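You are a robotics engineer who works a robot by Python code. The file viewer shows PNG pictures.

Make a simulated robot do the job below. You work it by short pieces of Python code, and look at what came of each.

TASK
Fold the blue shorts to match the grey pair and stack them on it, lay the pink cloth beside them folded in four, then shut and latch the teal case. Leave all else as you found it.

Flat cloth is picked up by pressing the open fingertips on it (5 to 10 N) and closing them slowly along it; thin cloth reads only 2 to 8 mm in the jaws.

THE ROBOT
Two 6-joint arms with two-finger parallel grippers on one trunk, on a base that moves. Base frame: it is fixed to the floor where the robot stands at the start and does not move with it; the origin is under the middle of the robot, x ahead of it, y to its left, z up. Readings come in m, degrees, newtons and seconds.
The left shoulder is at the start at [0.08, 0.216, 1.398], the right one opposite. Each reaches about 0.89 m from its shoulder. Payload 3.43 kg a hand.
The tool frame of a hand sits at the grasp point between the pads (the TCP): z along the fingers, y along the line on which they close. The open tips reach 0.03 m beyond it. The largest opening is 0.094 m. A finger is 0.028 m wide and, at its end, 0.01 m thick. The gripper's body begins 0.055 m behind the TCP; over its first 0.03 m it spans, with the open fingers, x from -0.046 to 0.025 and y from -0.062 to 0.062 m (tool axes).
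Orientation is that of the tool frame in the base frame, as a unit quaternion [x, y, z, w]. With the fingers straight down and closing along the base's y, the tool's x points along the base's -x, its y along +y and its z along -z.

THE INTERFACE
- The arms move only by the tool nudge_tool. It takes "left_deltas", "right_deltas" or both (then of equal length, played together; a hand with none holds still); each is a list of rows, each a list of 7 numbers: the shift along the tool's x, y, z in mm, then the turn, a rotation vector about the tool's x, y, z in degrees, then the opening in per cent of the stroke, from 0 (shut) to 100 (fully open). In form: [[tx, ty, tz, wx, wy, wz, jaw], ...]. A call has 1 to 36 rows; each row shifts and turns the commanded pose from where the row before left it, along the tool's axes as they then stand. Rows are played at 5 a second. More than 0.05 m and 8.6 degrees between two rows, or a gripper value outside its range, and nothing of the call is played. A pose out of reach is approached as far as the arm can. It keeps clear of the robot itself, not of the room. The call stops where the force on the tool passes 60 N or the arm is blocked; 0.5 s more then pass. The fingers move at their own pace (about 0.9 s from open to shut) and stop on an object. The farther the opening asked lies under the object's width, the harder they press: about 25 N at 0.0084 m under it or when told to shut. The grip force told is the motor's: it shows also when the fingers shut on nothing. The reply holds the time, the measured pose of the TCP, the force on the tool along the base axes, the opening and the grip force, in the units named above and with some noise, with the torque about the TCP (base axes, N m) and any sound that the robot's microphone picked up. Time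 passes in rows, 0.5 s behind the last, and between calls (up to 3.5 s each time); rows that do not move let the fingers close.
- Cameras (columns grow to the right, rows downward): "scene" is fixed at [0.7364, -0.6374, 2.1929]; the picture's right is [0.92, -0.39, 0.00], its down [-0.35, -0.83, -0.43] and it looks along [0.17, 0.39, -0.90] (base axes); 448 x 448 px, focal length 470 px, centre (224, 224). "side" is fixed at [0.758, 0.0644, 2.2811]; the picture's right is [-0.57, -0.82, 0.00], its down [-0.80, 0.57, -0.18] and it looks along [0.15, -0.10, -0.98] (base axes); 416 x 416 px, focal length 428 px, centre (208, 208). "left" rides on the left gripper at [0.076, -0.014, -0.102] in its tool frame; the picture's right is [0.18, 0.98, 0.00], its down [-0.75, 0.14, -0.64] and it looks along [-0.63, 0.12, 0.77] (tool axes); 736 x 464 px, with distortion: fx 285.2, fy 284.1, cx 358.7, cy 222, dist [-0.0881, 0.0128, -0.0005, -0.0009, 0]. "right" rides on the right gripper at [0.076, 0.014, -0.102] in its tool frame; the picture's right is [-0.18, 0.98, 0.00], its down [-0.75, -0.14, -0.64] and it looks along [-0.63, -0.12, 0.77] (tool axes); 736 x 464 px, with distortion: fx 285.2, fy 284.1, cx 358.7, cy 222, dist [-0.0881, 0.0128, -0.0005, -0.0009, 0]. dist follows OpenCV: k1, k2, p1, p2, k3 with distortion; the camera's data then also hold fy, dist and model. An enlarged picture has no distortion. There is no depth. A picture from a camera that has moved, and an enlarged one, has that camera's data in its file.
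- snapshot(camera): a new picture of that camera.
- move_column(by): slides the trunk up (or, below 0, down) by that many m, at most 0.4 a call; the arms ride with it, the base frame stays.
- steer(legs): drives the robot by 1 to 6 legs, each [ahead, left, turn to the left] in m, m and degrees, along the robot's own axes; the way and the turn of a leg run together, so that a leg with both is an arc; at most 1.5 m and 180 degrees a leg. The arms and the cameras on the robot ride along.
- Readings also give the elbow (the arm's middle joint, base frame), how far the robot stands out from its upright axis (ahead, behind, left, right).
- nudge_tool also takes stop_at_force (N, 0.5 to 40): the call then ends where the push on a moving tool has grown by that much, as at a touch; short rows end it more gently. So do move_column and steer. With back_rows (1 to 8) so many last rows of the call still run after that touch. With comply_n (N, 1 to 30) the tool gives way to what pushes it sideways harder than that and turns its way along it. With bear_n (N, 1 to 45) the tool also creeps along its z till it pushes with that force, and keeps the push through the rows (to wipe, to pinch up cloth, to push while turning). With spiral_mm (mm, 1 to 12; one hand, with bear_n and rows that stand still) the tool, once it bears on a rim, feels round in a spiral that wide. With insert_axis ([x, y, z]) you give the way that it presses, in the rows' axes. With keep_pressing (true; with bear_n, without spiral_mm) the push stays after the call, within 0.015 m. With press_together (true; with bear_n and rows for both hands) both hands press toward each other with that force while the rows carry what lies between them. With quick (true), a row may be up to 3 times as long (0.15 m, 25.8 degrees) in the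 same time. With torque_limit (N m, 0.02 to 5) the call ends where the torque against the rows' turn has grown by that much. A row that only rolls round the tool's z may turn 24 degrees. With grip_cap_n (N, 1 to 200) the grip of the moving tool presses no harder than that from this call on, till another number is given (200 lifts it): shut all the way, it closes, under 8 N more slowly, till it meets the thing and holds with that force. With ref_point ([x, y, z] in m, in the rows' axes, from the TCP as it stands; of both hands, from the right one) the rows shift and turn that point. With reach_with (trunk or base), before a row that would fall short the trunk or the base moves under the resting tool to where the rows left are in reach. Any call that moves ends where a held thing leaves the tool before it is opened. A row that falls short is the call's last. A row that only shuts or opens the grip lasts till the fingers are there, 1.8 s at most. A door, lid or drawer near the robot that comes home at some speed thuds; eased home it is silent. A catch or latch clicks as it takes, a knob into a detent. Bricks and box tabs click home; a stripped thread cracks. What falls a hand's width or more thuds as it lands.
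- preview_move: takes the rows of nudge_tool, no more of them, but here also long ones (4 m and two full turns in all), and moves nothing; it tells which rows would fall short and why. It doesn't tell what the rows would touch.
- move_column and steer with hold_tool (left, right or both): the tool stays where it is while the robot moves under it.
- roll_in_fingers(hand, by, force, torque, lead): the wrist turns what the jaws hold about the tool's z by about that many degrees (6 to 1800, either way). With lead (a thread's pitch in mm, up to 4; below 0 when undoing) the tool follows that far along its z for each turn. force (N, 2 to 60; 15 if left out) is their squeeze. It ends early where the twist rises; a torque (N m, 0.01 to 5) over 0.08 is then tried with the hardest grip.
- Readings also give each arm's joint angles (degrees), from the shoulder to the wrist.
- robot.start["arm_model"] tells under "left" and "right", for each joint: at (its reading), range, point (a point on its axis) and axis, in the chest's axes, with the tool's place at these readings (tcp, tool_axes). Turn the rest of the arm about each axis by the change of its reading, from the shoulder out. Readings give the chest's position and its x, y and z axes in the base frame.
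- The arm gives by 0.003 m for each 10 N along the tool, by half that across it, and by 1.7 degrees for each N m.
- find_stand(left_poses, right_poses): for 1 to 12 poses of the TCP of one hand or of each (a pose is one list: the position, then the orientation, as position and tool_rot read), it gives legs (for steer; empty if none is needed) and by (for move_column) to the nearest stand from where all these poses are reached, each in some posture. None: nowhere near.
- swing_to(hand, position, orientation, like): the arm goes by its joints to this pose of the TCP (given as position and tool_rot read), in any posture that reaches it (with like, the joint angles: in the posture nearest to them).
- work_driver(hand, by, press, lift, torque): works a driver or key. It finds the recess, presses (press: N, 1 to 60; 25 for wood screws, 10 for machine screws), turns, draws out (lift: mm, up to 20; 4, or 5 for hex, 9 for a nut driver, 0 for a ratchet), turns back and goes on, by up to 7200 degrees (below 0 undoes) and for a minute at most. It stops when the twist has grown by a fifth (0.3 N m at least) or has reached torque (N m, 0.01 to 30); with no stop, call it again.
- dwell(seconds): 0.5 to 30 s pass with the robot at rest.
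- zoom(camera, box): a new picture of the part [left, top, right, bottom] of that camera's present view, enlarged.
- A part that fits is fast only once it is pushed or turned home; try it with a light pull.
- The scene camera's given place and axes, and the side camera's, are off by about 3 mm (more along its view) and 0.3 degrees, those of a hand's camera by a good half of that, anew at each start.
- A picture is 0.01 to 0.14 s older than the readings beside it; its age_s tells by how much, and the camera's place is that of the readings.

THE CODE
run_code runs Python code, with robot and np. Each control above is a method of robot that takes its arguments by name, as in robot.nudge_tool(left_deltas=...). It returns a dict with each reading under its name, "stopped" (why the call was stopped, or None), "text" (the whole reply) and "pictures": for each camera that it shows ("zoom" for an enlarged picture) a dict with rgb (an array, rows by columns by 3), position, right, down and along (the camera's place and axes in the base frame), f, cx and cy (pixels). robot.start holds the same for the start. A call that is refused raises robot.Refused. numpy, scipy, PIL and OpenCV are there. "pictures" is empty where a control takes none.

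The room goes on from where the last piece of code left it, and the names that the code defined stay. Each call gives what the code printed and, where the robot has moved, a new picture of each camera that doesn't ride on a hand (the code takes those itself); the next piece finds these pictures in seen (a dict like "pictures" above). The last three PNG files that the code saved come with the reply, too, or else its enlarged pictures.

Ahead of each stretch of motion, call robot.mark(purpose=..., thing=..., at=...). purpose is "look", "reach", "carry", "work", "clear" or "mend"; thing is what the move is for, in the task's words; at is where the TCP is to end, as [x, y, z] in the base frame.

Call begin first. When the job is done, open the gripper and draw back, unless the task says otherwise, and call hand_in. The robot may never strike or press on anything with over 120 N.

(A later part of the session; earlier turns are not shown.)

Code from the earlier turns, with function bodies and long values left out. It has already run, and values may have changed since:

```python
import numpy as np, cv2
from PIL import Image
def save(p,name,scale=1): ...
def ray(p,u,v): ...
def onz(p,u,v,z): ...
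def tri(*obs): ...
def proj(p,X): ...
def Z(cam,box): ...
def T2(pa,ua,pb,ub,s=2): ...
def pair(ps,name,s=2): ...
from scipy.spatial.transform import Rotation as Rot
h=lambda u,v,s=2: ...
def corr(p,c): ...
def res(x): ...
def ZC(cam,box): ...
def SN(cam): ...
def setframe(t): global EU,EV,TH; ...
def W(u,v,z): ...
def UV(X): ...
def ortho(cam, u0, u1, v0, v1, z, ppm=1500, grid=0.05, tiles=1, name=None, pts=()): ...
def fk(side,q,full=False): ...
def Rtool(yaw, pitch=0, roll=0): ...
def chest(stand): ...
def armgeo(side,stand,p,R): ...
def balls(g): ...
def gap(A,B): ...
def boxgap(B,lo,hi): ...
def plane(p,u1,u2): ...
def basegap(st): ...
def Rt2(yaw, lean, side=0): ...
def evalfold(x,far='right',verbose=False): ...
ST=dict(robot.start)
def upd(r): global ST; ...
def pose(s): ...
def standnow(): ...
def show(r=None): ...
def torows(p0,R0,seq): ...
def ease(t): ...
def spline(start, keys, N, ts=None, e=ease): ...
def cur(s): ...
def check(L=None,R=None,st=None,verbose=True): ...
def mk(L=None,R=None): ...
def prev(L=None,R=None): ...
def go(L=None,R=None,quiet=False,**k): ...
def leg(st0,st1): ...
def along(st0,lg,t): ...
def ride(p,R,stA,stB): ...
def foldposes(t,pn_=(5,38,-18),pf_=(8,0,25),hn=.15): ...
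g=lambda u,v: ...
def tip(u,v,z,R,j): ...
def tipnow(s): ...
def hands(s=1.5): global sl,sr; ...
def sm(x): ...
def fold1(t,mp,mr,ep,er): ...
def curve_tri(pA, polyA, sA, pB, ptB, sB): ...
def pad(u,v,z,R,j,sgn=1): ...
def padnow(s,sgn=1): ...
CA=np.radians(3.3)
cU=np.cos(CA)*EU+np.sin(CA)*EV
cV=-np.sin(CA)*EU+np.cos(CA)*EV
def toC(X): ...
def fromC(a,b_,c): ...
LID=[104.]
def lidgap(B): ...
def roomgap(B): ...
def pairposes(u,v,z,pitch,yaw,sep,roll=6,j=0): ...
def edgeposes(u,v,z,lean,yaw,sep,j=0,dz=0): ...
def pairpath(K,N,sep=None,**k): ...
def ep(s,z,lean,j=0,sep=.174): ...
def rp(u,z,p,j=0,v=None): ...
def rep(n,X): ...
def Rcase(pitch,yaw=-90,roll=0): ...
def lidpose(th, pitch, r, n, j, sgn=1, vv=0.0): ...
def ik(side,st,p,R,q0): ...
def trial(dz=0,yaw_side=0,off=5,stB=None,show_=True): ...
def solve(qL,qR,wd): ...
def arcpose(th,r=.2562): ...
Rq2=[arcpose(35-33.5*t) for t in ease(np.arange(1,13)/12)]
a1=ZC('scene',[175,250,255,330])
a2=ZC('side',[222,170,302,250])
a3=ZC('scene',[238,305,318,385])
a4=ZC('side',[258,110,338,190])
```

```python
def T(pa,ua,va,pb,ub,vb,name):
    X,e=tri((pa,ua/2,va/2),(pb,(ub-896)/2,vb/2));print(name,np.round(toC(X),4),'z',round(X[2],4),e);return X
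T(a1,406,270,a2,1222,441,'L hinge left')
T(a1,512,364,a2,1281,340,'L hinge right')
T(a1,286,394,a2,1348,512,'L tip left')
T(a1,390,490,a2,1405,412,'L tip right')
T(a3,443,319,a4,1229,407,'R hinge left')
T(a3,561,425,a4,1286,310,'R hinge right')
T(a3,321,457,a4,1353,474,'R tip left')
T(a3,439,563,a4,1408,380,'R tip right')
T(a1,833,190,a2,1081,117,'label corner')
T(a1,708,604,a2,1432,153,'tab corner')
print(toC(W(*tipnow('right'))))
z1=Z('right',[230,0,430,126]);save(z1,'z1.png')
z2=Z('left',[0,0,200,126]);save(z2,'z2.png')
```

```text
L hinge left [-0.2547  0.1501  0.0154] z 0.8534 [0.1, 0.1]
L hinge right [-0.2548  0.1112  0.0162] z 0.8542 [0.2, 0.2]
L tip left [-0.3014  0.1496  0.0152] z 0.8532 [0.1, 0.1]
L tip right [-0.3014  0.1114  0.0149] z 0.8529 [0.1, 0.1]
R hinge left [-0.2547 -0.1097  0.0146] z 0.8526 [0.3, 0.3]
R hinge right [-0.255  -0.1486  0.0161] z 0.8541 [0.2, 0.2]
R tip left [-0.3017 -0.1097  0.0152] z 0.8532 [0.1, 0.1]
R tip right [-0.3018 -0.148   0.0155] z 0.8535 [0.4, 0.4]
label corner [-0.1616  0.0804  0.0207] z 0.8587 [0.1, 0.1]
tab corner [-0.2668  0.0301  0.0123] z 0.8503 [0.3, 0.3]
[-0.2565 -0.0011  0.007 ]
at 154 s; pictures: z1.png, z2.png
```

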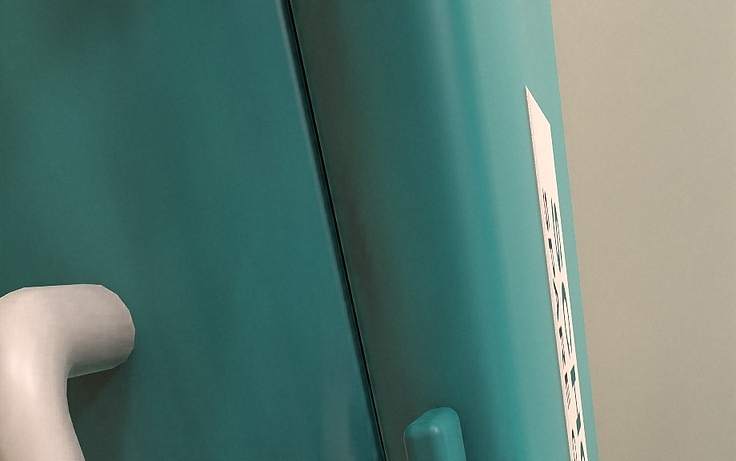

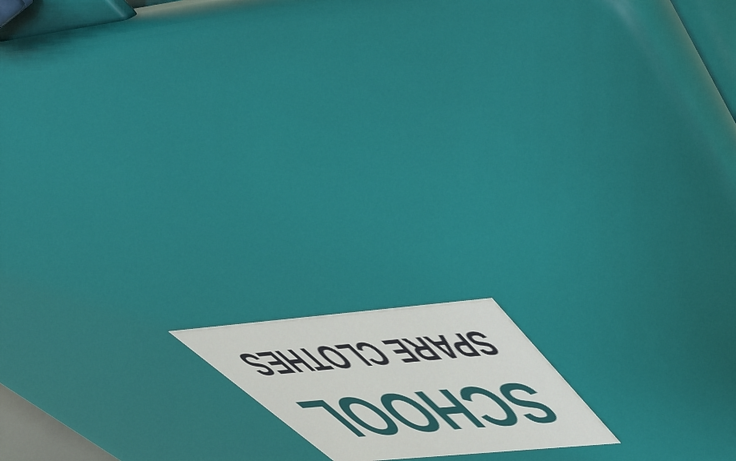

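```python
FH=np.array([-.258,.009]);FO=.0063
def Rlat(pitch,skew):
    return Rot.from_euler('z',CA+np.radians(skew)).as_matrix()@Rtool(-90,pitch,0)
print('CA',CA)
def flappose(b0,phi,R,s=.033,off=0.,j=0):
    # shut tips touching the flap's outer face (phi 0 level, 90 down); off>0 stands off the face
    f=np.radians(phi);es=-np.cos(f)*cU-np.sin(f)*np.array([0,0,1.]);en=-np.sin(f)*cU+np.cos(f)*np.array([0,0,1.])
    C=np.array([R@np.array([x,y,0]) for x in(-.012,.012) for y in(-.009,.009)])
    d=C@en;w=np.exp(-(d-d.min())/.003);w/=w.sum();c=w@C
    t=fromC(FH[0],b0,FH[1])+es*(s-c@es)+en*(FO+off-d.min())-cV*(c@cV)*.5
    return (t-R[:,2]*.03,R,j)
for yw,ln,a_,b_ in[(-50,30,-.13,.02),(-50,30,-.15,0.),(-45,25,-.15,.02)]:
    R=Rt2(yw,ln);X=fromC(a_,b_,.0207);L=[(X-R[:,2]*.03,R,60)]
    print(yw,ln,np.round(UV(R[:,2]),2));check(L,None);prev(L,None)
for b0 in(.1305,-.129):
  for p0,p1,sk in[(35,55,15),(35,45,25),(30,40,30),(45,60,25)]:
    Rr=[flappose(b0,ph,Rlat(p0+(p1-p0)*ph/90,sk)) for ph in(0,45,90)]
    print(b0,p0,p1,sk,np.round(UV(Rr[0][1][:,2]),2),'elbow',UV(armgeo('right',standnow(),*Rr[1][:2])['e']));check([L[0]]*3,Rr);prev(None,Rr)
```

```text
CA 0.05759586531581287
-50 30 [ 0.32 -0.38 -0.87]
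{'arms': (0.091, 0), 'box': (0.368, 0), 'wall': (0.228, 0), 'fan': (0.072, 0), 'lid': (-0.018, 0), 'reachL': (0.017, 0), 'reachR': (0.06, 0), 'wpL': (75.213, 0), 'wpR': (47.004, 0), 'yawL': (66.618, 0), 'yawR': (67.046, 0)}
left_deltas 1 max step 416.1 37.5
every row is in reach
-50 30 [ 0.32 -0.38 -0.87]
{'arms': (0.07, 0), 'box': (0.385, 0), 'wall': (0.247, 0), 'fan': (0.072, 0), 'lid': (-0.018, 0), 'reachL': (0.013, 0), 'reachR': (0.06, 0), 'wpL': (76.522, 0), 'wpR': (47.004, 0), 'yawL': (63.68, 0), 'yawR': (67.046, 0)}
left_deltas 1 max step 430.9 37.5
every row is in reach
-45 25 [ 0.3  -0.3  -0.91]
{'arms': (0.076, 0), 'box': (0.382, 0), 'wall': (0.247, 0), 'fan': (0.072, 0), 'lid': (-0.018, 0), 'reachL': (0.017, 0), 'reachR': (0.06, 0), 'wpL': (69.109, 0), 'wpR': (47.004, 0), 'yawL': (64.044, 0), 'yawR': (67.046, 0)}
left_deltas 1 max step 415.2 31.6
every row is in reach
0.1305 35 55 15 [ 0.54  0.18 -0.82] elbow [ 0.2596 -0.5083  1.1057]
{'arms': (0.015, 0), 'box': (0.382, 0), 'wall': (0.247, 0), 'fan': (-0.024, 1), 'lid': (-0.018, 1), 'reachL': (0.017, 2), 'reachR': (0.147, 2), 'wpL': (69.109, 2), 'wpR': (64.543, 0), 'yawL': (64.044, 2), 'yawR': (103.553, 0)}
right_deltas 3 max step 139.5 48.9
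right hand would fall short: row 1, 2, 3 (row 1: the arm would meet the robot's body; short by 0.099 m and 35.0 degrees; another posture of the arm reaches the last pose; with reach_with the robot looks for a place from which the rows are in reach)
0.1305 35 45 25 [ 0.51  0.27 -0.82] elbow [ 0.2799 -0.5046  1.0994]
{'arms': (0.012, 0), 'box': (0.382, 0), 'wall': (0.247, 0), 'fan': (-0.006, 1), 'lid': (-0.018, 1), 'reachL': (0.017, 2), 'reachR': (0.164, 2), 'wpL': (69.109, 2), 'wpR': (58.117, 0), 'yawL': (64.044, 2), 'yawR': (100.918, 2)}
right_deltas 3 max step 137.2 50.5
every row is in reach
0.1305 30 40 30 [ 0.42  0.27 -0.87] elbow [ 0.293  -0.5091  1.0955]
{'arms': (0.003, 0), 'box': (0.382, 0), 'wall': (0.247, 0), 'fan': (0.003, 1), 'lid': (-0.018, 2), 'reachL': (0.017, 2), 'reachR': (0.169, 2), 'wpL': (69.109, 2), 'wpR': (50.862, 0), 'yawL': (64.044, 2), 'yawR': (101.192, 2)}
right_deltas 3 max step 137.2 56.7
every row is in reach
0.1305 45 60 25 [ 0.62  0.34 -0.71] elbow [ 0.2761 -0.4882  1.1023]
{'arms': (0.029, 0), 'box': (0.382, 0), 'wall': (0.247, 0), 'fan': (-0.006, 0), 'lid': (-0.018, 1), 'reachL': (0.017, 2), 'reachR': (0.126, 2), 'wpL': (69.109, 2), 'wpR': (64.551, 0), 'yawL': (64.044, 2), 'yawR': (92.86, 2)}
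right_deltas 3 max step 135.4 41.0
right hand would fall short: row 1, 2 (row 1: the arm would meet the robot's body; short by 0.086 m and 26.0 degrees; another posture of the arm reaches the last pose; with reach_with the robot looks for a place from which the rows are in reach)
-0.129 35 55 15 [ 0.54  0.18 -0.82] elbow [ 0.4041 -0.5673  1.086 ]
{'arms': (0.133, 0), 'box': (0.382, 0), 'wall': (0.247, 0), 'fan': (0.089, 1), 'lid': (-0.018, 1), 'reachL': (0.017, 2), 'reachR': (0.065, 2), 'wpL': (69.109, 2), 'wpR': (41.208, 0), 'yawL': (64.044, 2), 'yawR': (58.468, 2)}
right_deltas 3 max step 130.9 48.9
every row is in reach
-0.129 35 45 25 [ 0.51  0.27 -0.82] elbow [ 0.4188 -0.5876  1.0897]
{'arms': (0.135, 0), 'box': (0.382, 0), 'wall': (0.247, 0), 'fan': (0.1, 1), 'lid': (-0.018, 1), 'reachL': (0.017, 2), 'reachR': (0.071, 2), 'wpL': (69.109, 2), 'wpR': (35.539, 0), 'yawL': (64.044, 2), 'yawR': (61.402, 2)}
right_deltas 3 max step 133.0 50.5
every row is in reach
-0.129 30 40 30 [ 0.42  0.27 -0.87] elbow [ 0.4265 -0.5946  1.0917]
{'arms': (0.127, 0), 'box': (0.382, 0), 'wall': (0.247, 0), 'fan': (0.107, 1), 'lid': (-0.018, 2), 'reachL': (0.017, 2), 'reachR': (0.073, 2), 'wpL': (69.109, 2), 'wpR': (32.666, 0), 'yawL': (64.044, 2), 'yawR': (63.312, 2)}
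right_deltas 3 max step 132.9 56.7
every row is in reach
-0.129 45 60 25 [ 0.62  0.34 -0.71] elbow [ 0.4187 -0.5995  1.0917]
{'arms': (0.144, 0), 'box': (0.382, 0), 'wall': (0.247, 0), 'fan': (0.099, 1), 'lid': (-0.018, 1), 'reachL': (0.017, 2), 'reachR': (0.033, 2), 'wpL': (69.109, 2), 'wpR': (35.708, 0), 'yawL': (64.044, 2), 'yawR': (56.06, 2)}
right_deltas 3 max step 134.8 41.0
every row is in reach
at 154 s; pictures: scene, side
```

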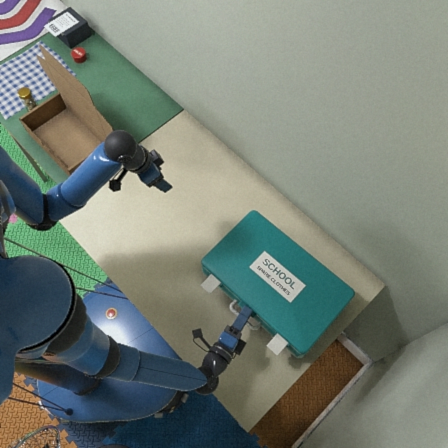

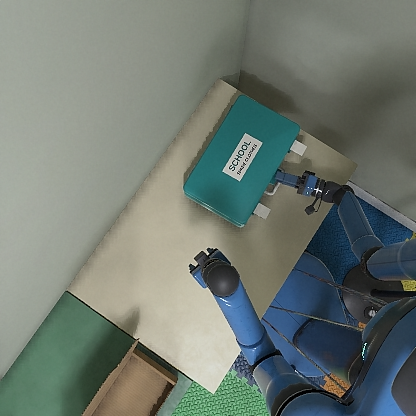

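```python
def handpts():
    P=[]
    for z,hx,hy in[(.0,.014,.013),(-.02,.015,.02),(-.05,.016,.026)]:
        for x in(-hx,hx):
            for y in(-hy,hy):P.append([x,y,z])
    for z in(-.055,-.07,-.085,-.12):
        for x in np.linspace(-.046,.025,5):
            for y in np.linspace(-.062,.062,9):P.append([x,y,z])
    for x in(.05,.1):
        for y in(-.04,.04):
            for z in(-.085,-.125):P.append([x,y,z])
    return np.array(P)
HP=handpts()
def casegap(p,R):
    X=toC(p+HP@R.T);q=np.maximum(np.abs(X-np.array([-.125,0,-.03]))-np.array([.127,.205,.052]),0)
    return round(float(np.linalg.norm(q,axis=1).min()),3),round(float(X[:,2].min()+.076),3)
for yw,ln in[(-45,45),(-50,40),(-50,45),(-55,45),(-45,35),(-50,35),(-55,40),(-55,50)]:
    R=Rt2(yw,ln);L=[flappose(.1305,ph,R) for ph in(0,45,90)]
    w=check(L,None,verbose=False);print(yw,ln,np.round(UV(R[:,2]),2),[casegap(*x[:2]) for x in L],w['arms'],'yaw',107-w['yawL'][0],UV(armgeo('left',standnow(),*L[1][:2])['e']));print('   ',robot.preview_move(**mk(L,None))['text'][:200])
```

```text
-45 45 [ 0.5  -0.5  -0.71] [(0.045, 0.11), (0.036, 0.083), (0.02, 0.055)] (0.062, 1) yaw 55.472 [ 0.4695 -0.1228  1.084 ]
    every row is in reach
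-50 40 [ 0.41 -0.49 -0.77] [(0.043, 0.113), (0.034, 0.085), (0.018, 0.059)] (0.067, 1) yaw 52.549 [ 0.4731 -0.1283  1.0843]
    every row is in reach
-50 45 [ 0.45 -0.54 -0.71] [(0.044, 0.11), (0.035, 0.083), (0.016, 0.055)] (0.068, 1) yaw 53.092 [ 0.4681 -0.1184  1.0838]
    every row is in reach
-55 45 [ 0.41 -0.58 -0.71] [(0.042, 0.11), (0.034, 0.084), (0.014, 0.055)] (0.074, 1) yaw 50.613 [ 0.4671 -0.1157  1.0837]
    every row is in reach
-45 35 [ 0.41 -0.41 -0.82] [(0.042, 0.115), (0.034, 0.084), (0.02, 0.062)] (0.06, 1) yaw 53.873 [ 0.4794 -0.1429  1.0856]
    every row is in reach
-50 35 [ 0.37 -0.44 -0.82] [(0.042, 0.115), (0.033, 0.085), (0.017, 0.062)] (0.065, 1) yaw 52.033 [ 0.479  -0.1394  1.0852]
    every row is in reach
-55 40 [ 0.37 -0.53 -0.77] [(0.042, 0.113), (0.033, 0.085), (0.013, 0.059)] (0.072, 1) yaw 50.369 [ 0.4727 -0.1258  1.0842]
    every row is in reach
-55 50 [ 0.44 -0.63 -0.64] [(0.042, 0.098), (0.035, 0.072), (0.012, 0.041)] (0.076, 1) yaw 50.881 [ 0.4625 -0.1073  1.0837]
    every row is in reach
at 154 s; pictures: scene, side
```

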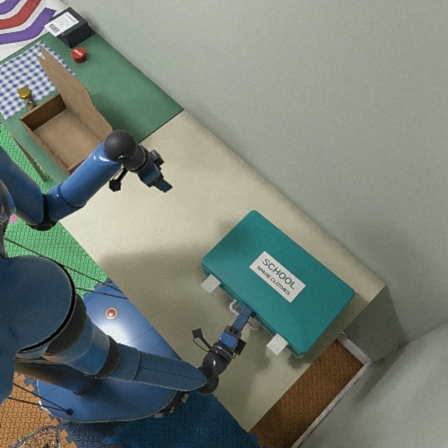

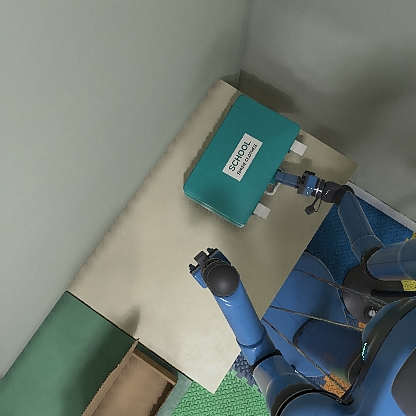

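```python
RL=Rt2(-45,42)
k1=flappose(.1305,0,RL,off=.05);k2=flappose(.1305,0,RL,off=.010)
k1=(k1[0]+cV*.02,RL,0)
N=14
Lq=spline(cur('left'),[k1,k2],N)
p,R,_=cur('right')
Rq=[(p+np.array([0,0,.002])*sm((i+1)/5),R,16*(1-sm((i-3)/7))) for i in range(N)]
check(Lq,Rq);prev(Lq,Rq);print([casegap(*x[:2])[0] for x in Lq]);print([round(x[2]) for x in Rq],[round(x[2]) for x in Lq])
```

```text
{'arms': (0.083, 13), 'box': (0.274, 0), 'wall': (0.333, 0), 'fan': (0.071, 4), 'lid': (-0.018, 0), 'reachL': (0.159, 13), 'reachR': (0.06, 0), 'wpL': (7.941, 0), 'wpR': (47.014, 0), 'yawL': (52.88, 13), 'yawR': (67.046, 0)}
left_deltas 14 max step 34.2 4.5
right_deltas 14 max step 0.6 0.0
every row is in reach
[0.277, 0.264, 0.247, 0.226, 0.203, 0.18, 0.157, 0.133, 0.111, 0.093, 0.078, 0.065, 0.055, 0.05]
[16, 16, 16, 16, 15, 13, 10, 6, 3, 1, 0, 0, 0, 0] [58, 55, 51, 45, 39, 32, 25, 18, 12, 5, 0, 0, 0, 0]
at 154 s; pictures: scene, side
```

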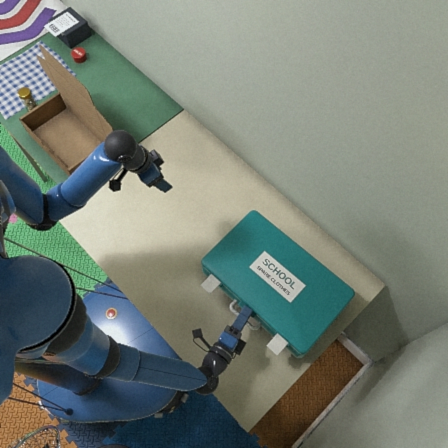

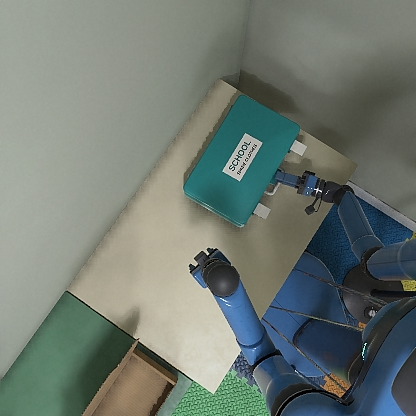

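```python
Rq=[(x[0],x[1],16 if i<5 else 0) for i,x in enumerate(Rq)]
Lq=[(x[0],x[1],x[2] if x[2]>20 else 0) for x in Lq]
robot.mark(purpose='reach',thing='left latch of the teal case',at=[float(x) for x in Lq[-1][0]])
r=go(Lq,Rq)
hands()
```

```text
left uvz [ 0.7003 -0.5073  0.8933] zaxis [ 0.47 -0.47 -0.74] w 0.0 grip 19.7 F [ 2.   1.4 -3.7] q [-54.0, -3.5, 0.0, 93.3, -17.0, -50.9, 26.0]
right uvz [ 0.7222 -0.6552  0.8502] zaxis [ 0.96  0.26 -0.1 ] w 0.0064 grip 25.2 F [ 4.6 -0.4  1.7] q [39.7, -7.8, 0.0, 62.8, 99.4, -66.7, -34.5]
t 157.4 stand [  0.345  -0.306 -10.9     1.448] out [0.47, 0.36, 0.35, 0.42]
  > left joints allow a turn about the tool's z of: [190.0, -140.0]
  > right joints allow a turn about the tool's z of: [200.0, -130.0]
at 157 s; pictures: scene, side, sl.png, sr.png
```

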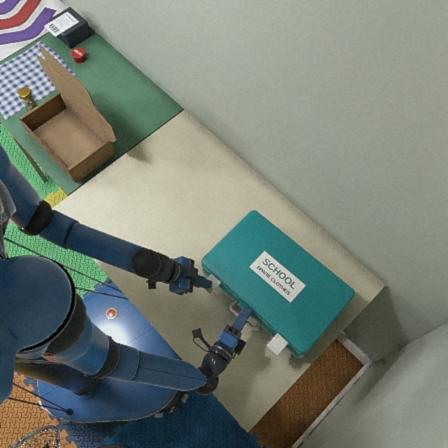

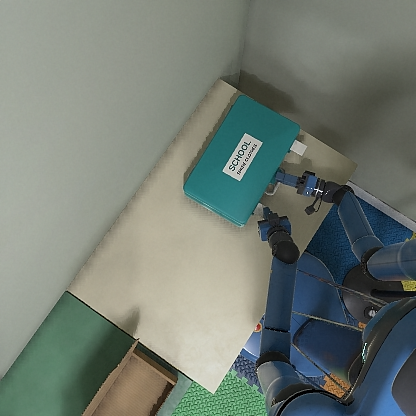

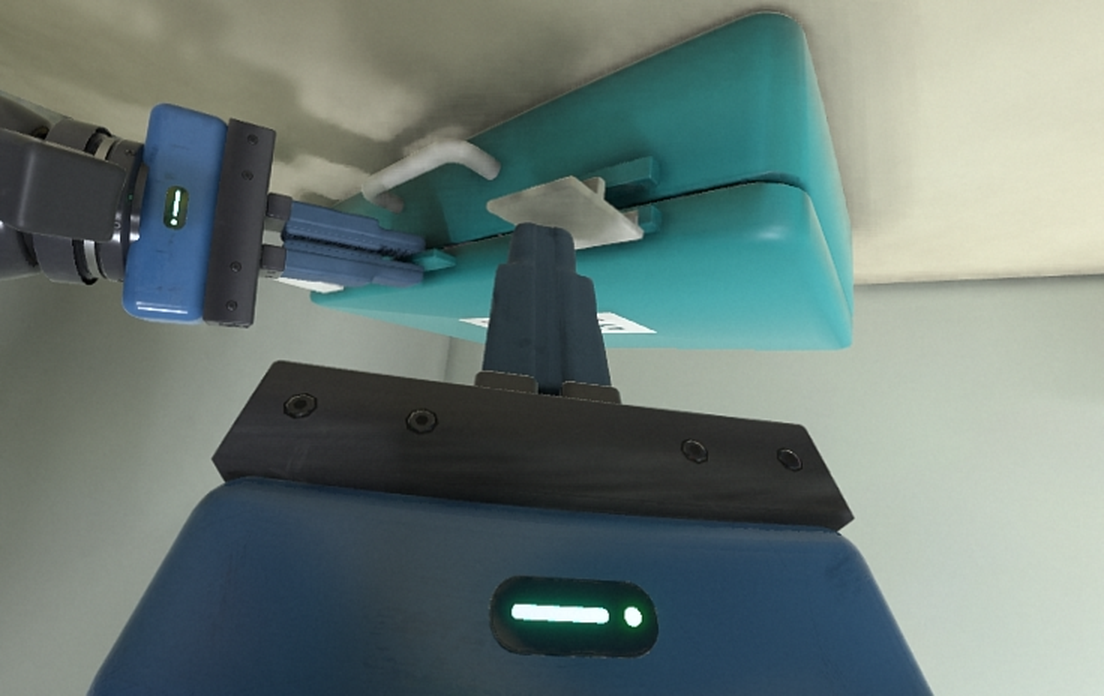

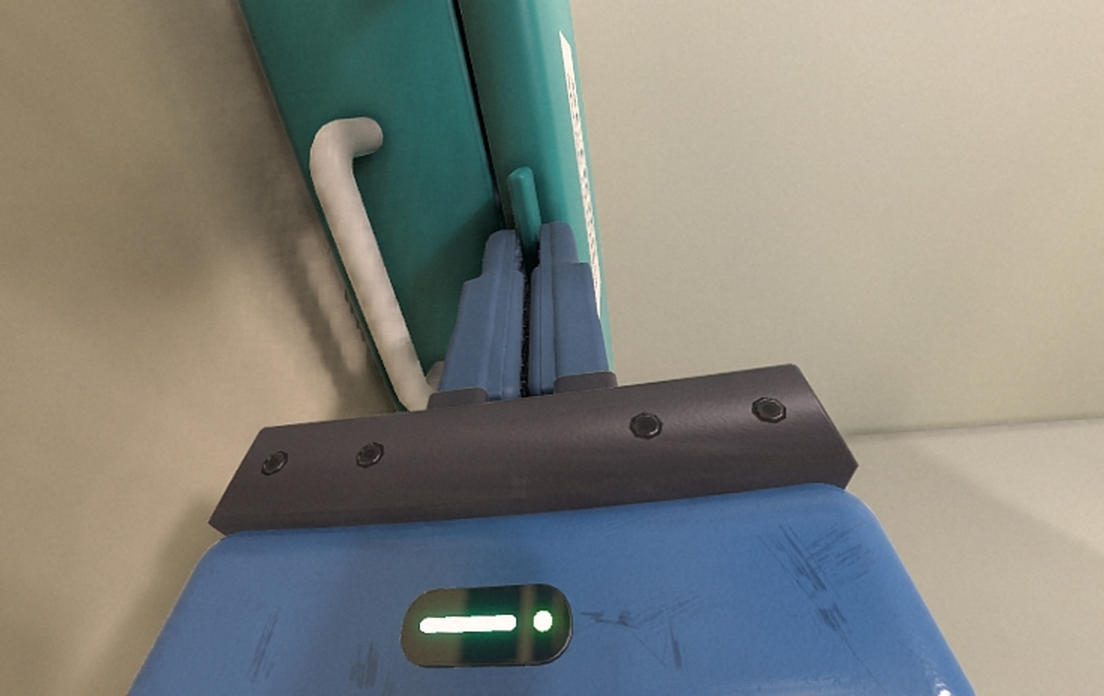

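```python
zl=Z('left',[310,85,470,186]);
im=Image.fromarray(zl['rgb']).resize((1472,int(zl['rgb'].shape[0]*2)),Image.LANCZOS)
from PIL import ImageDraw
d=ImageDraw.Draw(im)
for a_,b_,c_ in[(-.2547,.15,.0153),(-.3016,.15,.0153),(-.3016,.111,.0153),(-.258,.15,.009),(-.259,.155,-.008)]:
    q=proj(zl,fromC(a_,b_,c_))*2;d.ellipse([q[0]-4,q[1]-4,q[0]+4,q[1]+4],outline='red')
p,R=pose('left')
for x in(-.014,.014):
    for y in(-.01,.01):
        q=proj(zl,p+R@np.array([x,y,.03]))*2;d.ellipse([q[0]-4,q[1]-4,q[0]+4,q[1]+4],outline='yellow')
im.save('zl.png')
zr=Z('right',[230,0,430,126]);save(zr,'z1.png')
```

```text
at 157 s; pictures: zl.png, z1.png
```

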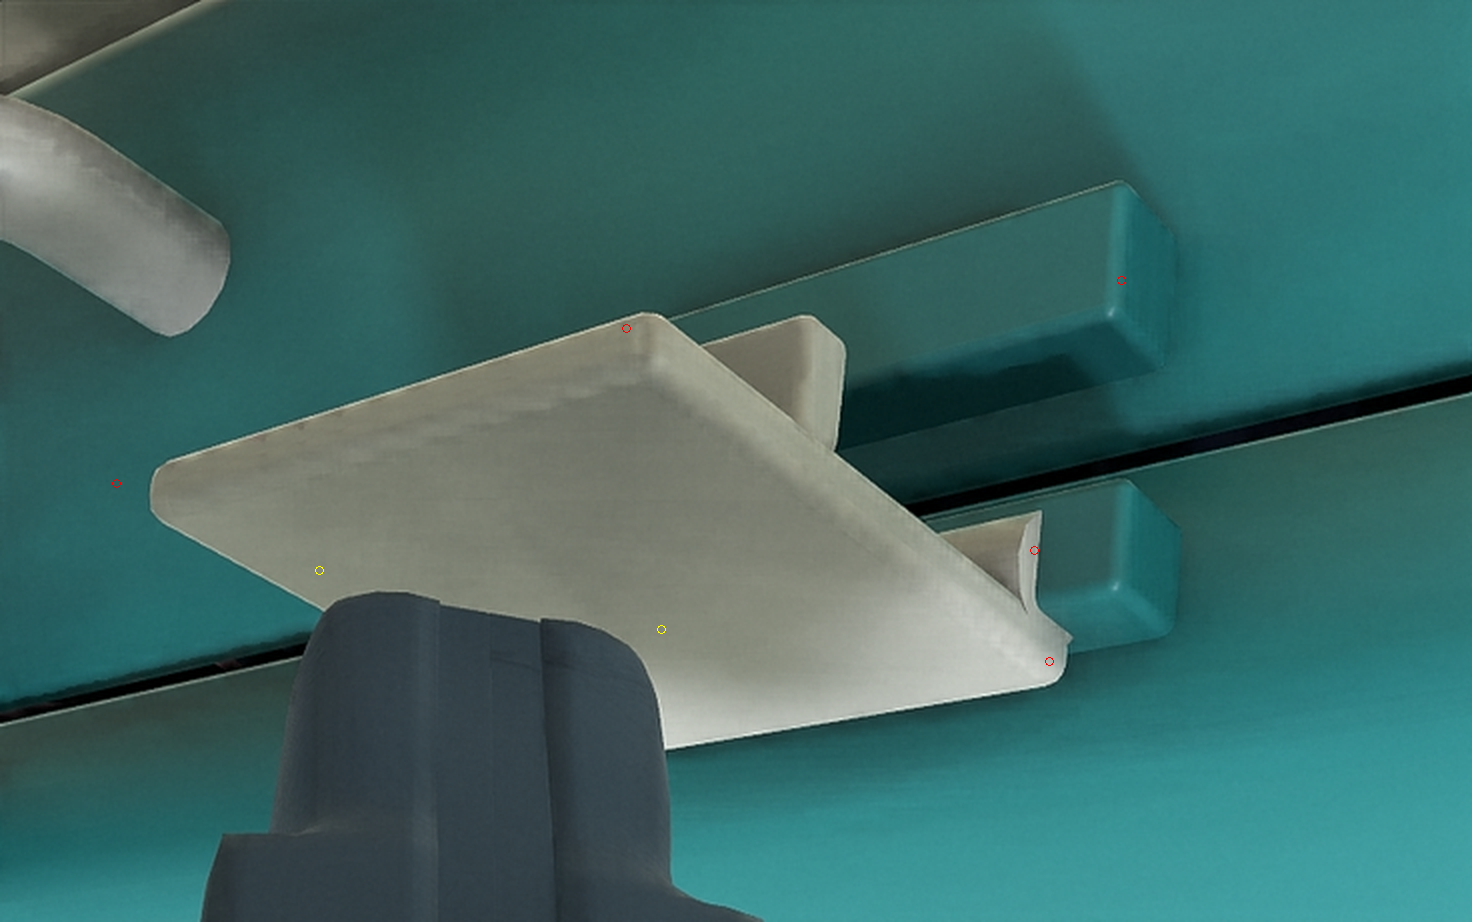

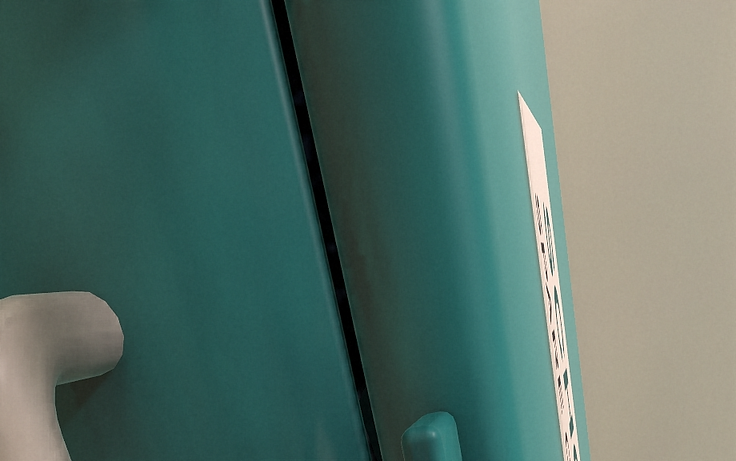

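```python
Lq=[flappose(.1305,0,RL,off=.005),flappose(.1305,0,RL,off=.0005)]+[flappose(.1305,ph,RL,s=.034) for ph in np.linspace(9,90,11)]+[flappose(.1305,90,RL,s=.034,off=-o) for o in(.003,.0055,.0075)]
p,R,_=cur('right')
Rq=[(p-np.array([0,0,.0028])*min((i+1)/3,1),R,0) for i in range(len(Lq))]
txt=robot.preview_move(**mk(Lq,Rq))['text'];print(txt)
assert 'every row' in txt
robot.mark(purpose='work',thing='left latch of the teal case',at=[float(x) for x in Lq[-4][0]])
r=go(Lq,Rq,stop_at_force=28)
print('short of nominal',np.round(toC(pose('left')[0])-toC(Lq[-4][0]),4))
hands()
```

```text
every row is in reach
left uvz [ 0.7138 -0.5016  0.8283] zaxis [ 0.47 -0.48 -0.74] w 0.0 grip 19.3 F [-6.6 -0.1 -1.8] q [-51.3, -0.9, 0.0, 78.6, -17.9, -38.4, 27.0]
right uvz [ 0.724  -0.6543  0.8487] zaxis [ 0.96  0.26 -0.1 ] w 0.0064 grip 24.6 F [10.9  0.1  4.2] q [39.2, -7.3, 0.0, 61.8, 100.1, -66.5, -35.1]
t 161.4 stand [  0.345  -0.306 -10.9     1.448] out [0.47, 0.36, 0.35, 0.42]
  > left joints allow a turn about the tool's z of: [200.0, -140.0]
  > right joints allow a turn about the tool's z of: [200.0, -130.0]
short of nominal [0.0051 0.0012 0.0007]
at 162 s; pictures: scene, side, sl.png, sr.png
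```

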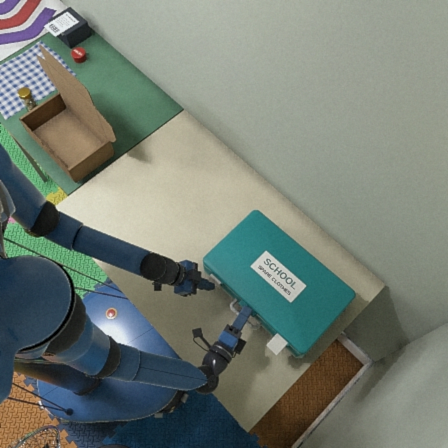

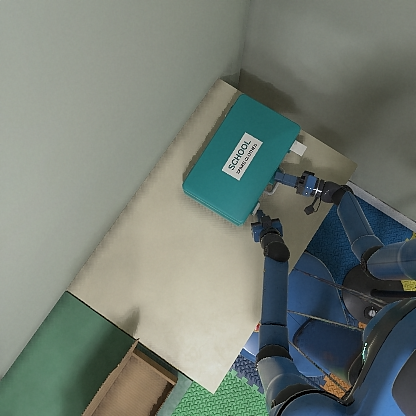

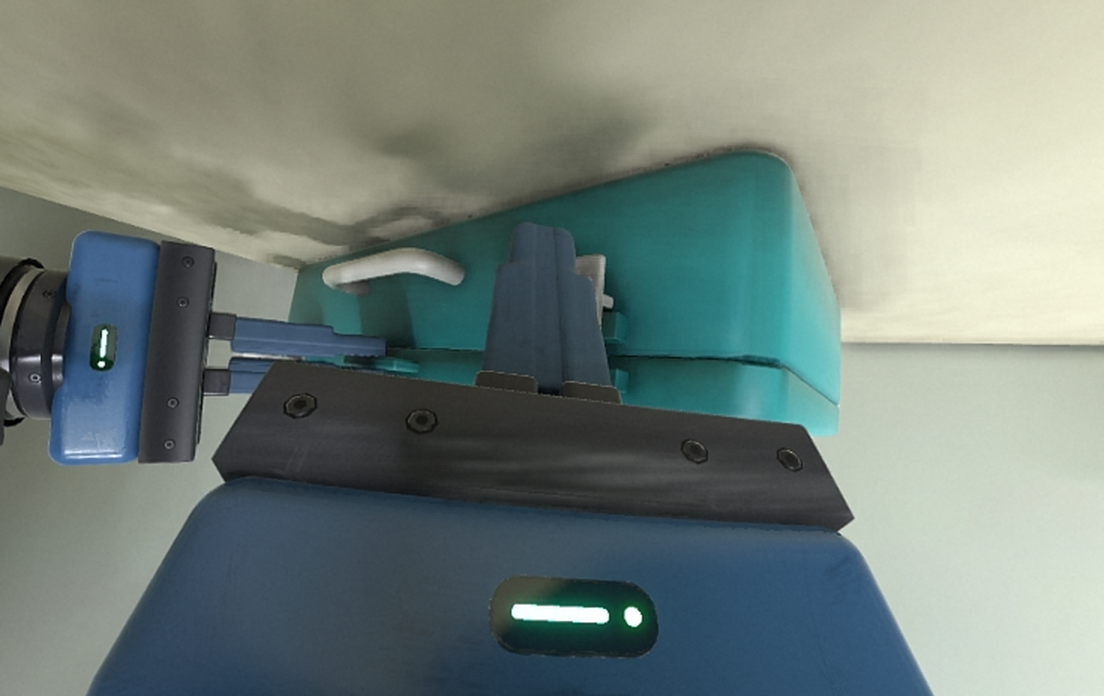

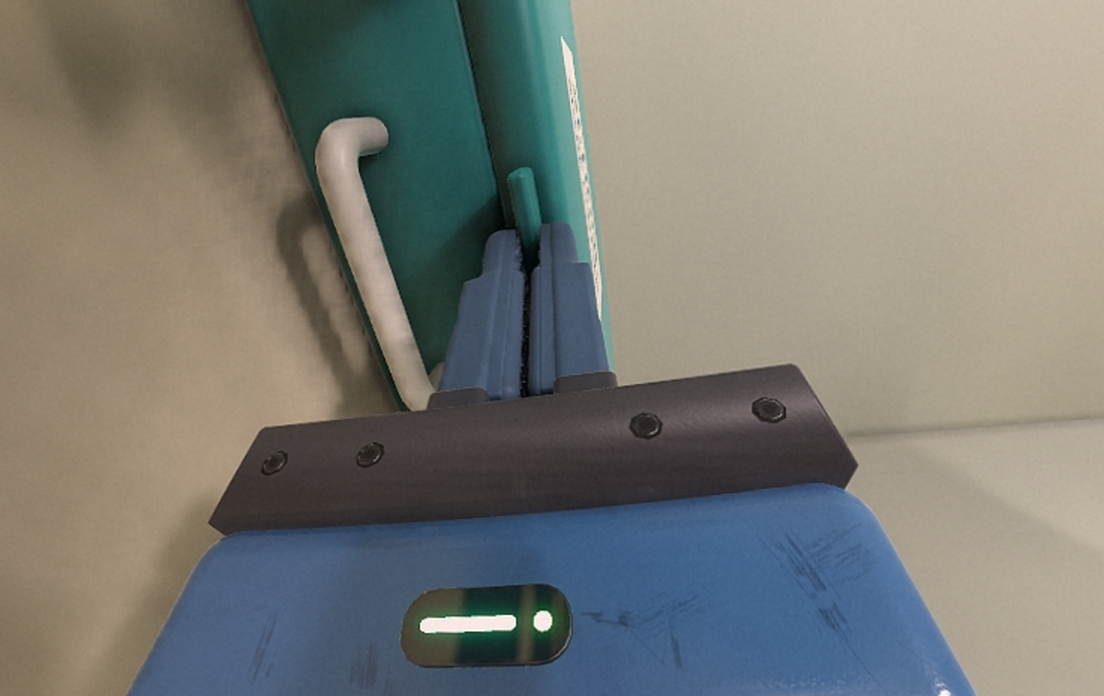

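```python
zl=Z('left',[320,140,520,266]);save(zl,'zl.png',2)
b1=ZC('scene',[175,250,255,330]);b2=ZC('side',[222,170,302,250])
b3=ZC('scene',[238,305,318,385]);b4=ZC('side',[258,110,338,190])
pair([b1,b2],'L.png');pair([b3,b4],'R.png');print(r['text'])
```

```text
t: 161.4
left_position: [0.8458, -0.214, 0.8283]
left_tool_rot: [0.197, 0.913, -0.077, 0.349]
left_contact_force: [-6.1, -2.4, -1.8]
left_moment: [-0.24, -0.4, -0.2]
left_width: 0.0
left_finger_force: 19.3
left_joint angles: [-51.3, -0.9, 0.0, 78.6, -17.9, -38.4, 27.0]
left_elbow: [0.494, 0.042, 1.085]
right_position: [0.9098, -0.353, 0.8487]
right_tool_rot: [0.344, 0.658, 0.601, 0.298]
right_contact_force: [10.1, 4.0, 4.2]
right_moment: [0.01, 0.25, 0.44]
right_width: 0.0064
right_finger_force: 24.6
right_joint angles: [39.2, -7.3, 0.0, 61.8, 100.1, -66.5, -35.1]
right_elbow: [0.538, -0.358, 1.084]
left joints allow a turn about the tool's z of: [200.0, -140.0]
right joints allow a turn about the tool's z of: [200.0, -130.0]
trunk travel left (down, up): [-0.779, 0.061]
robot x, y, heading: [0.431, -0.1628, 10.0]
stands out: [0.47, 0.36, 0.35, 0.42]
chest position: [0.4293, -0.1639, 1.4479]
chest axes: [[0.9845, 0.1752, 0.0003], [-0.1752, 0.9845, -0.0001], [-0.0003, 0.0001, 1.0]]
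at 162 s; pictures: zl.png, L.png, R.png
```

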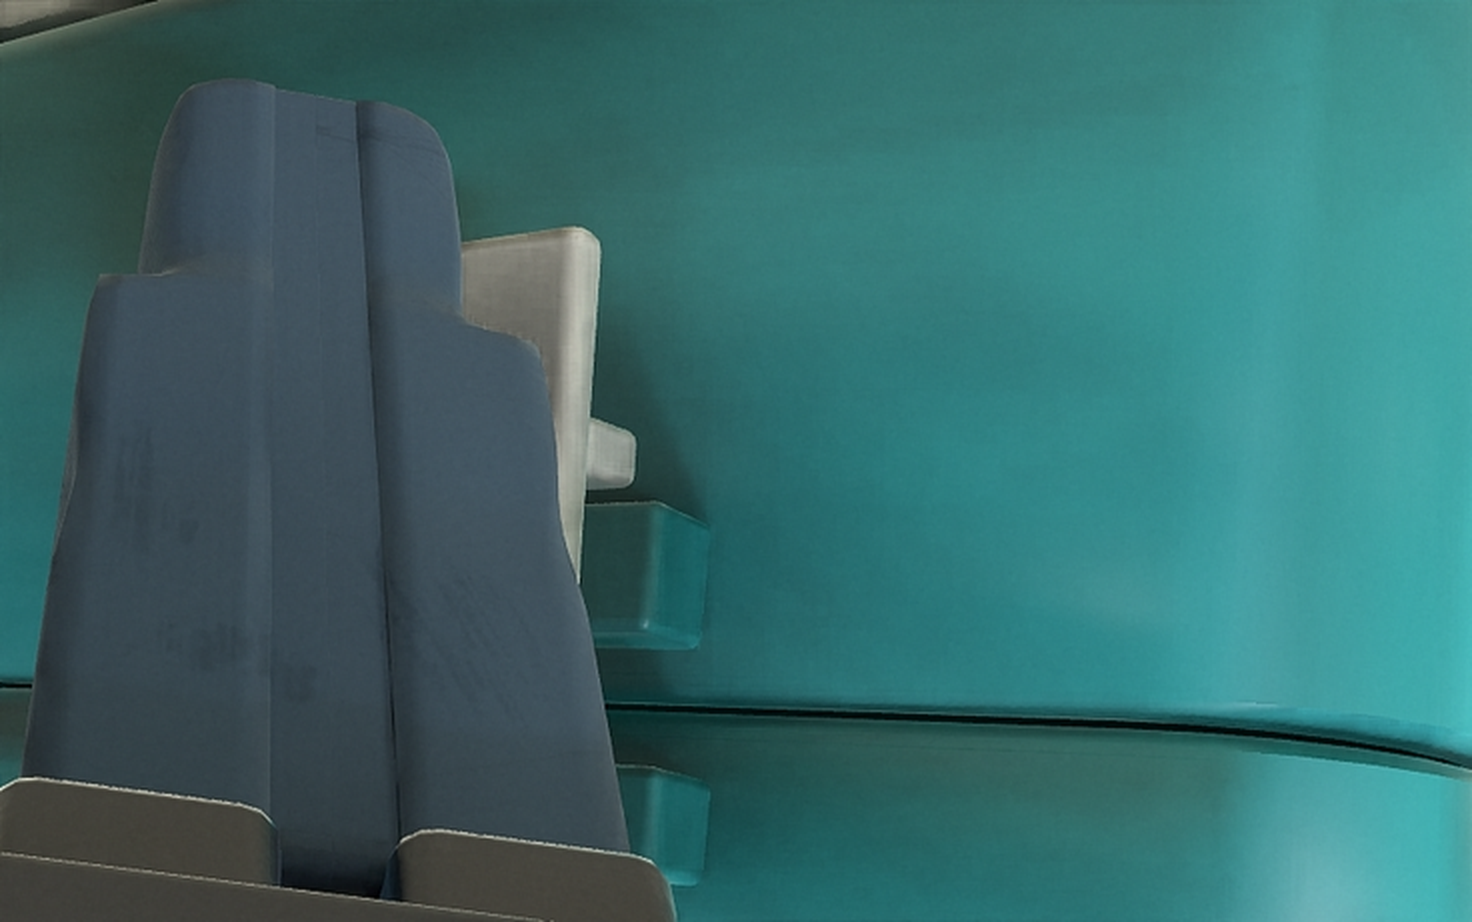

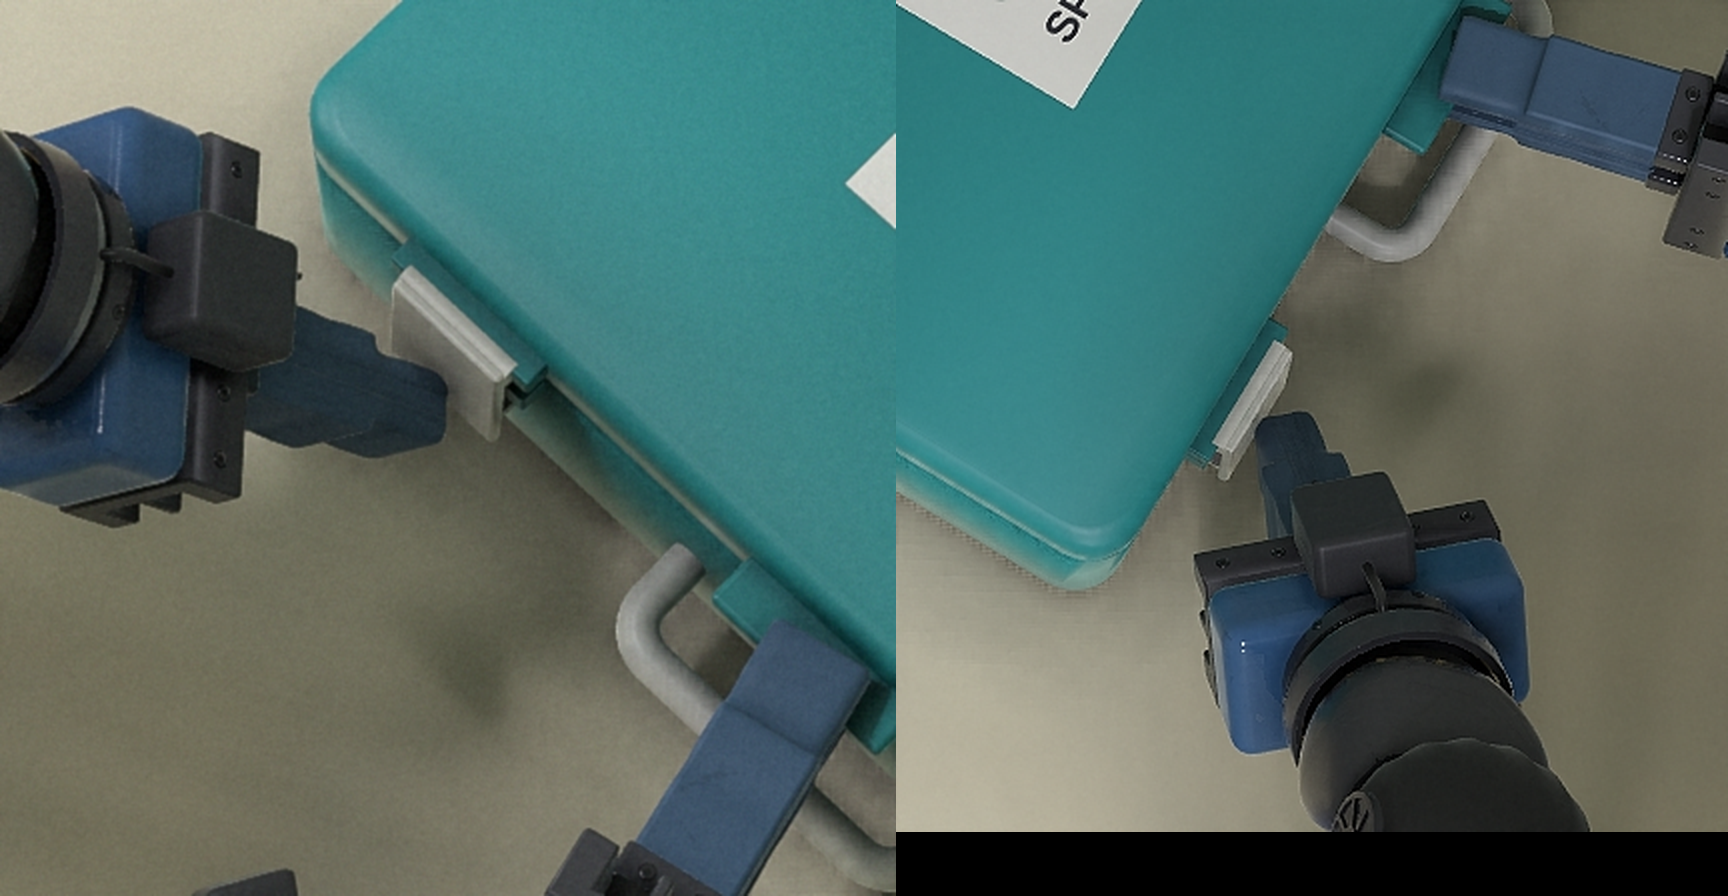

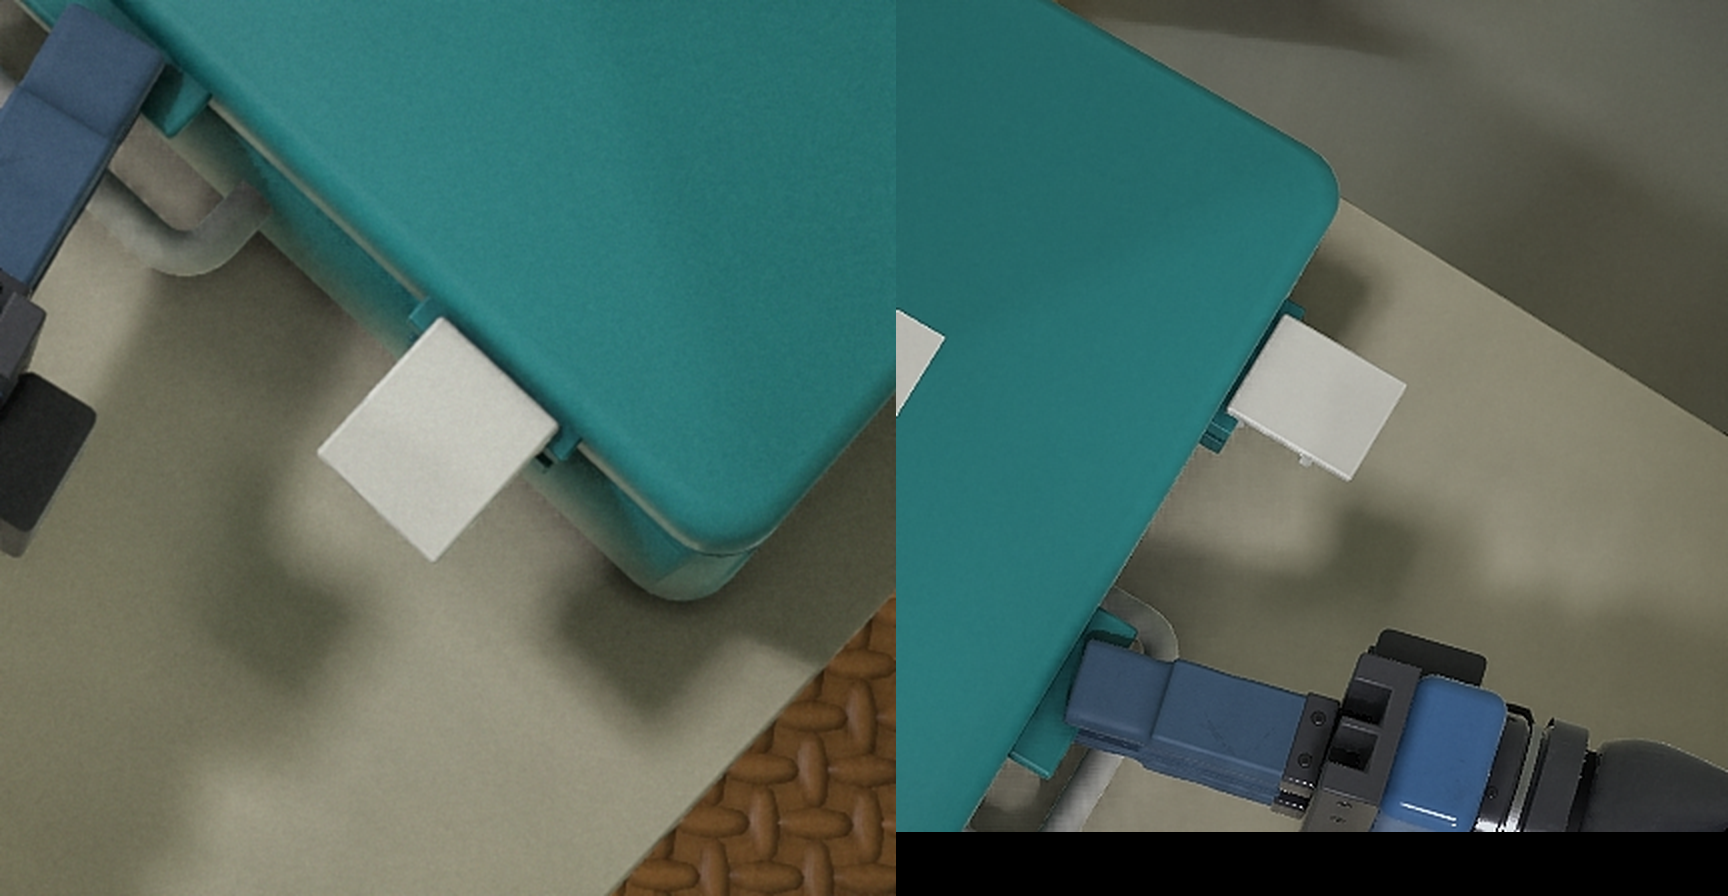

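```python
T(b1,846,183,b2,1074,108,'label corner')
T(b1,712,596,b2,1423,152,'tab corner')
T(b3,442,316,b4,1228,409,'R hinge left')
T(b3,557,426,b4,1287,313,'R hinge right')
T(b3,317,452,b4,1350,479,'R tip left')
T(b3,432,561,b4,1407,385,'R tip right')
def T3(obs,name):
    X,e=tri(*obs);print(name,np.round(toC(X),4),e);return X
T3([(zl,580/2,232/2),(b2,(1225-896)/2,479/2),(b1,391/2,347/2)],'L flap bottom-left outer')
T3([(b2,(1223-896)/2,449/2),(b1,396/2,284/2)],'L flap top-left outer')
T3([(b2,(1293-896)/2,350/2),(b1,501/2,378/2)],'L flap top-right outer')
T3([(zl,655/2,630/2),(b2,(1203-896)/2,468/2)],'catch top-left-front')
print(toC(W(*tipnow('left'))))
```

```text
label corner [-0.1581  0.0791  0.0214] z 0.8594 [0.2, 0.2]
tab corner [-0.2642  0.031   0.011 ] z 0.849 [0.3, 0.3]
R hinge left [-0.2545 -0.1089  0.0148] z 0.8528 [0.5, 0.5]
R hinge right [-0.2558 -0.148   0.0157] z 0.8537 [0.3, 0.3]
R tip left [-0.3015 -0.1081  0.0146] z 0.8526 [0.3, 0.3]
R tip right [-0.3024 -0.1464  0.015 ] z 0.853 [0.3, 0.3]
L flap bottom-left outer [-0.2619  0.1509 -0.035 ] [0.6, 0.3, 0.3]
L flap top-left outer [-0.257   0.151   0.0077] [0.7, 0.7]
L flap top-right outer [-0.2594  0.1114  0.0139] [0.6, 0.6]
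catch top-left-front [-0.2539  0.1565 -0.0069] [0.2, 0.2]
[-0.272   0.1319 -0.032 ]
at 162 s; pictures: none, as the robot has not moved
```

```python
p,R,_=cur('right')
r=go(None,[(p-np.array([0,0,.0016*(i+1)]),R,0) for i in range(3)],stop_at_force=24)
Fz=ST['right_contact_force'][2];print('right Fz',Fz)
if Fz>15:
    p,R,_=cur('left')
    r=go([(p+(cU*.002-np.array([0,0,.0005]))*(i+1),R,0) for i in range(6)],None,stop_at_force=22)
    zl=Z('left',[320,140,520,266]);save(zl,'zl.png',2)
```

```text
left uvz [ 0.7135 -0.5016  0.8284] zaxis [ 0.47 -0.48 -0.74] w 0.0 grip 19.9 F [-5.6 -1.9 -3.1] q [-51.2, -0.8, 0.0, 78.3, -17.9, -38.3, 26.9]
right uvz [ 0.7239 -0.6544  0.8482] zaxis [ 0.96  0.26 -0.09] w 0.0064 grip 24.9 F [10.6  1.9 17.4] q [39.3, -6.6, 0.0, 60.2, 100.9, -67.3, -36.7]
t 162.5 stand [  0.345  -0.306 -10.9     1.448] out [0.47, 0.36, 0.35, 0.42]
  > right joints allow a turn about the tool's z of: [200.0, -130.0]
right Fz 17.4
left uvz [ 0.7241 -0.5012  0.8277] zaxis [ 0.47 -0.48 -0.74] w 0.0 grip 19.2 F [-11.    0.3   3. ] q [-49.6, -0.1, 0.0, 77.3, -16.5, -37.2, 24.7]
right uvz [ 0.7258 -0.655   0.8482] zaxis [ 0.96  0.26 -0.09] w 0.0064 grip 24.7 F [16.7 -1.2 12.8] q [39.0, -6.4, 0.0, 60.1, 101.2, -66.9, -36.7]
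t 164.2 stand [  0.345  -0.306 -10.9     1.448] out [0.48, 0.36, 0.35, 0.42]
  > left joints allow a turn about the tool's z of: [190.0, -140.0]
  > heard: click
at 164 s; pictures: scene, side, zl.png
```

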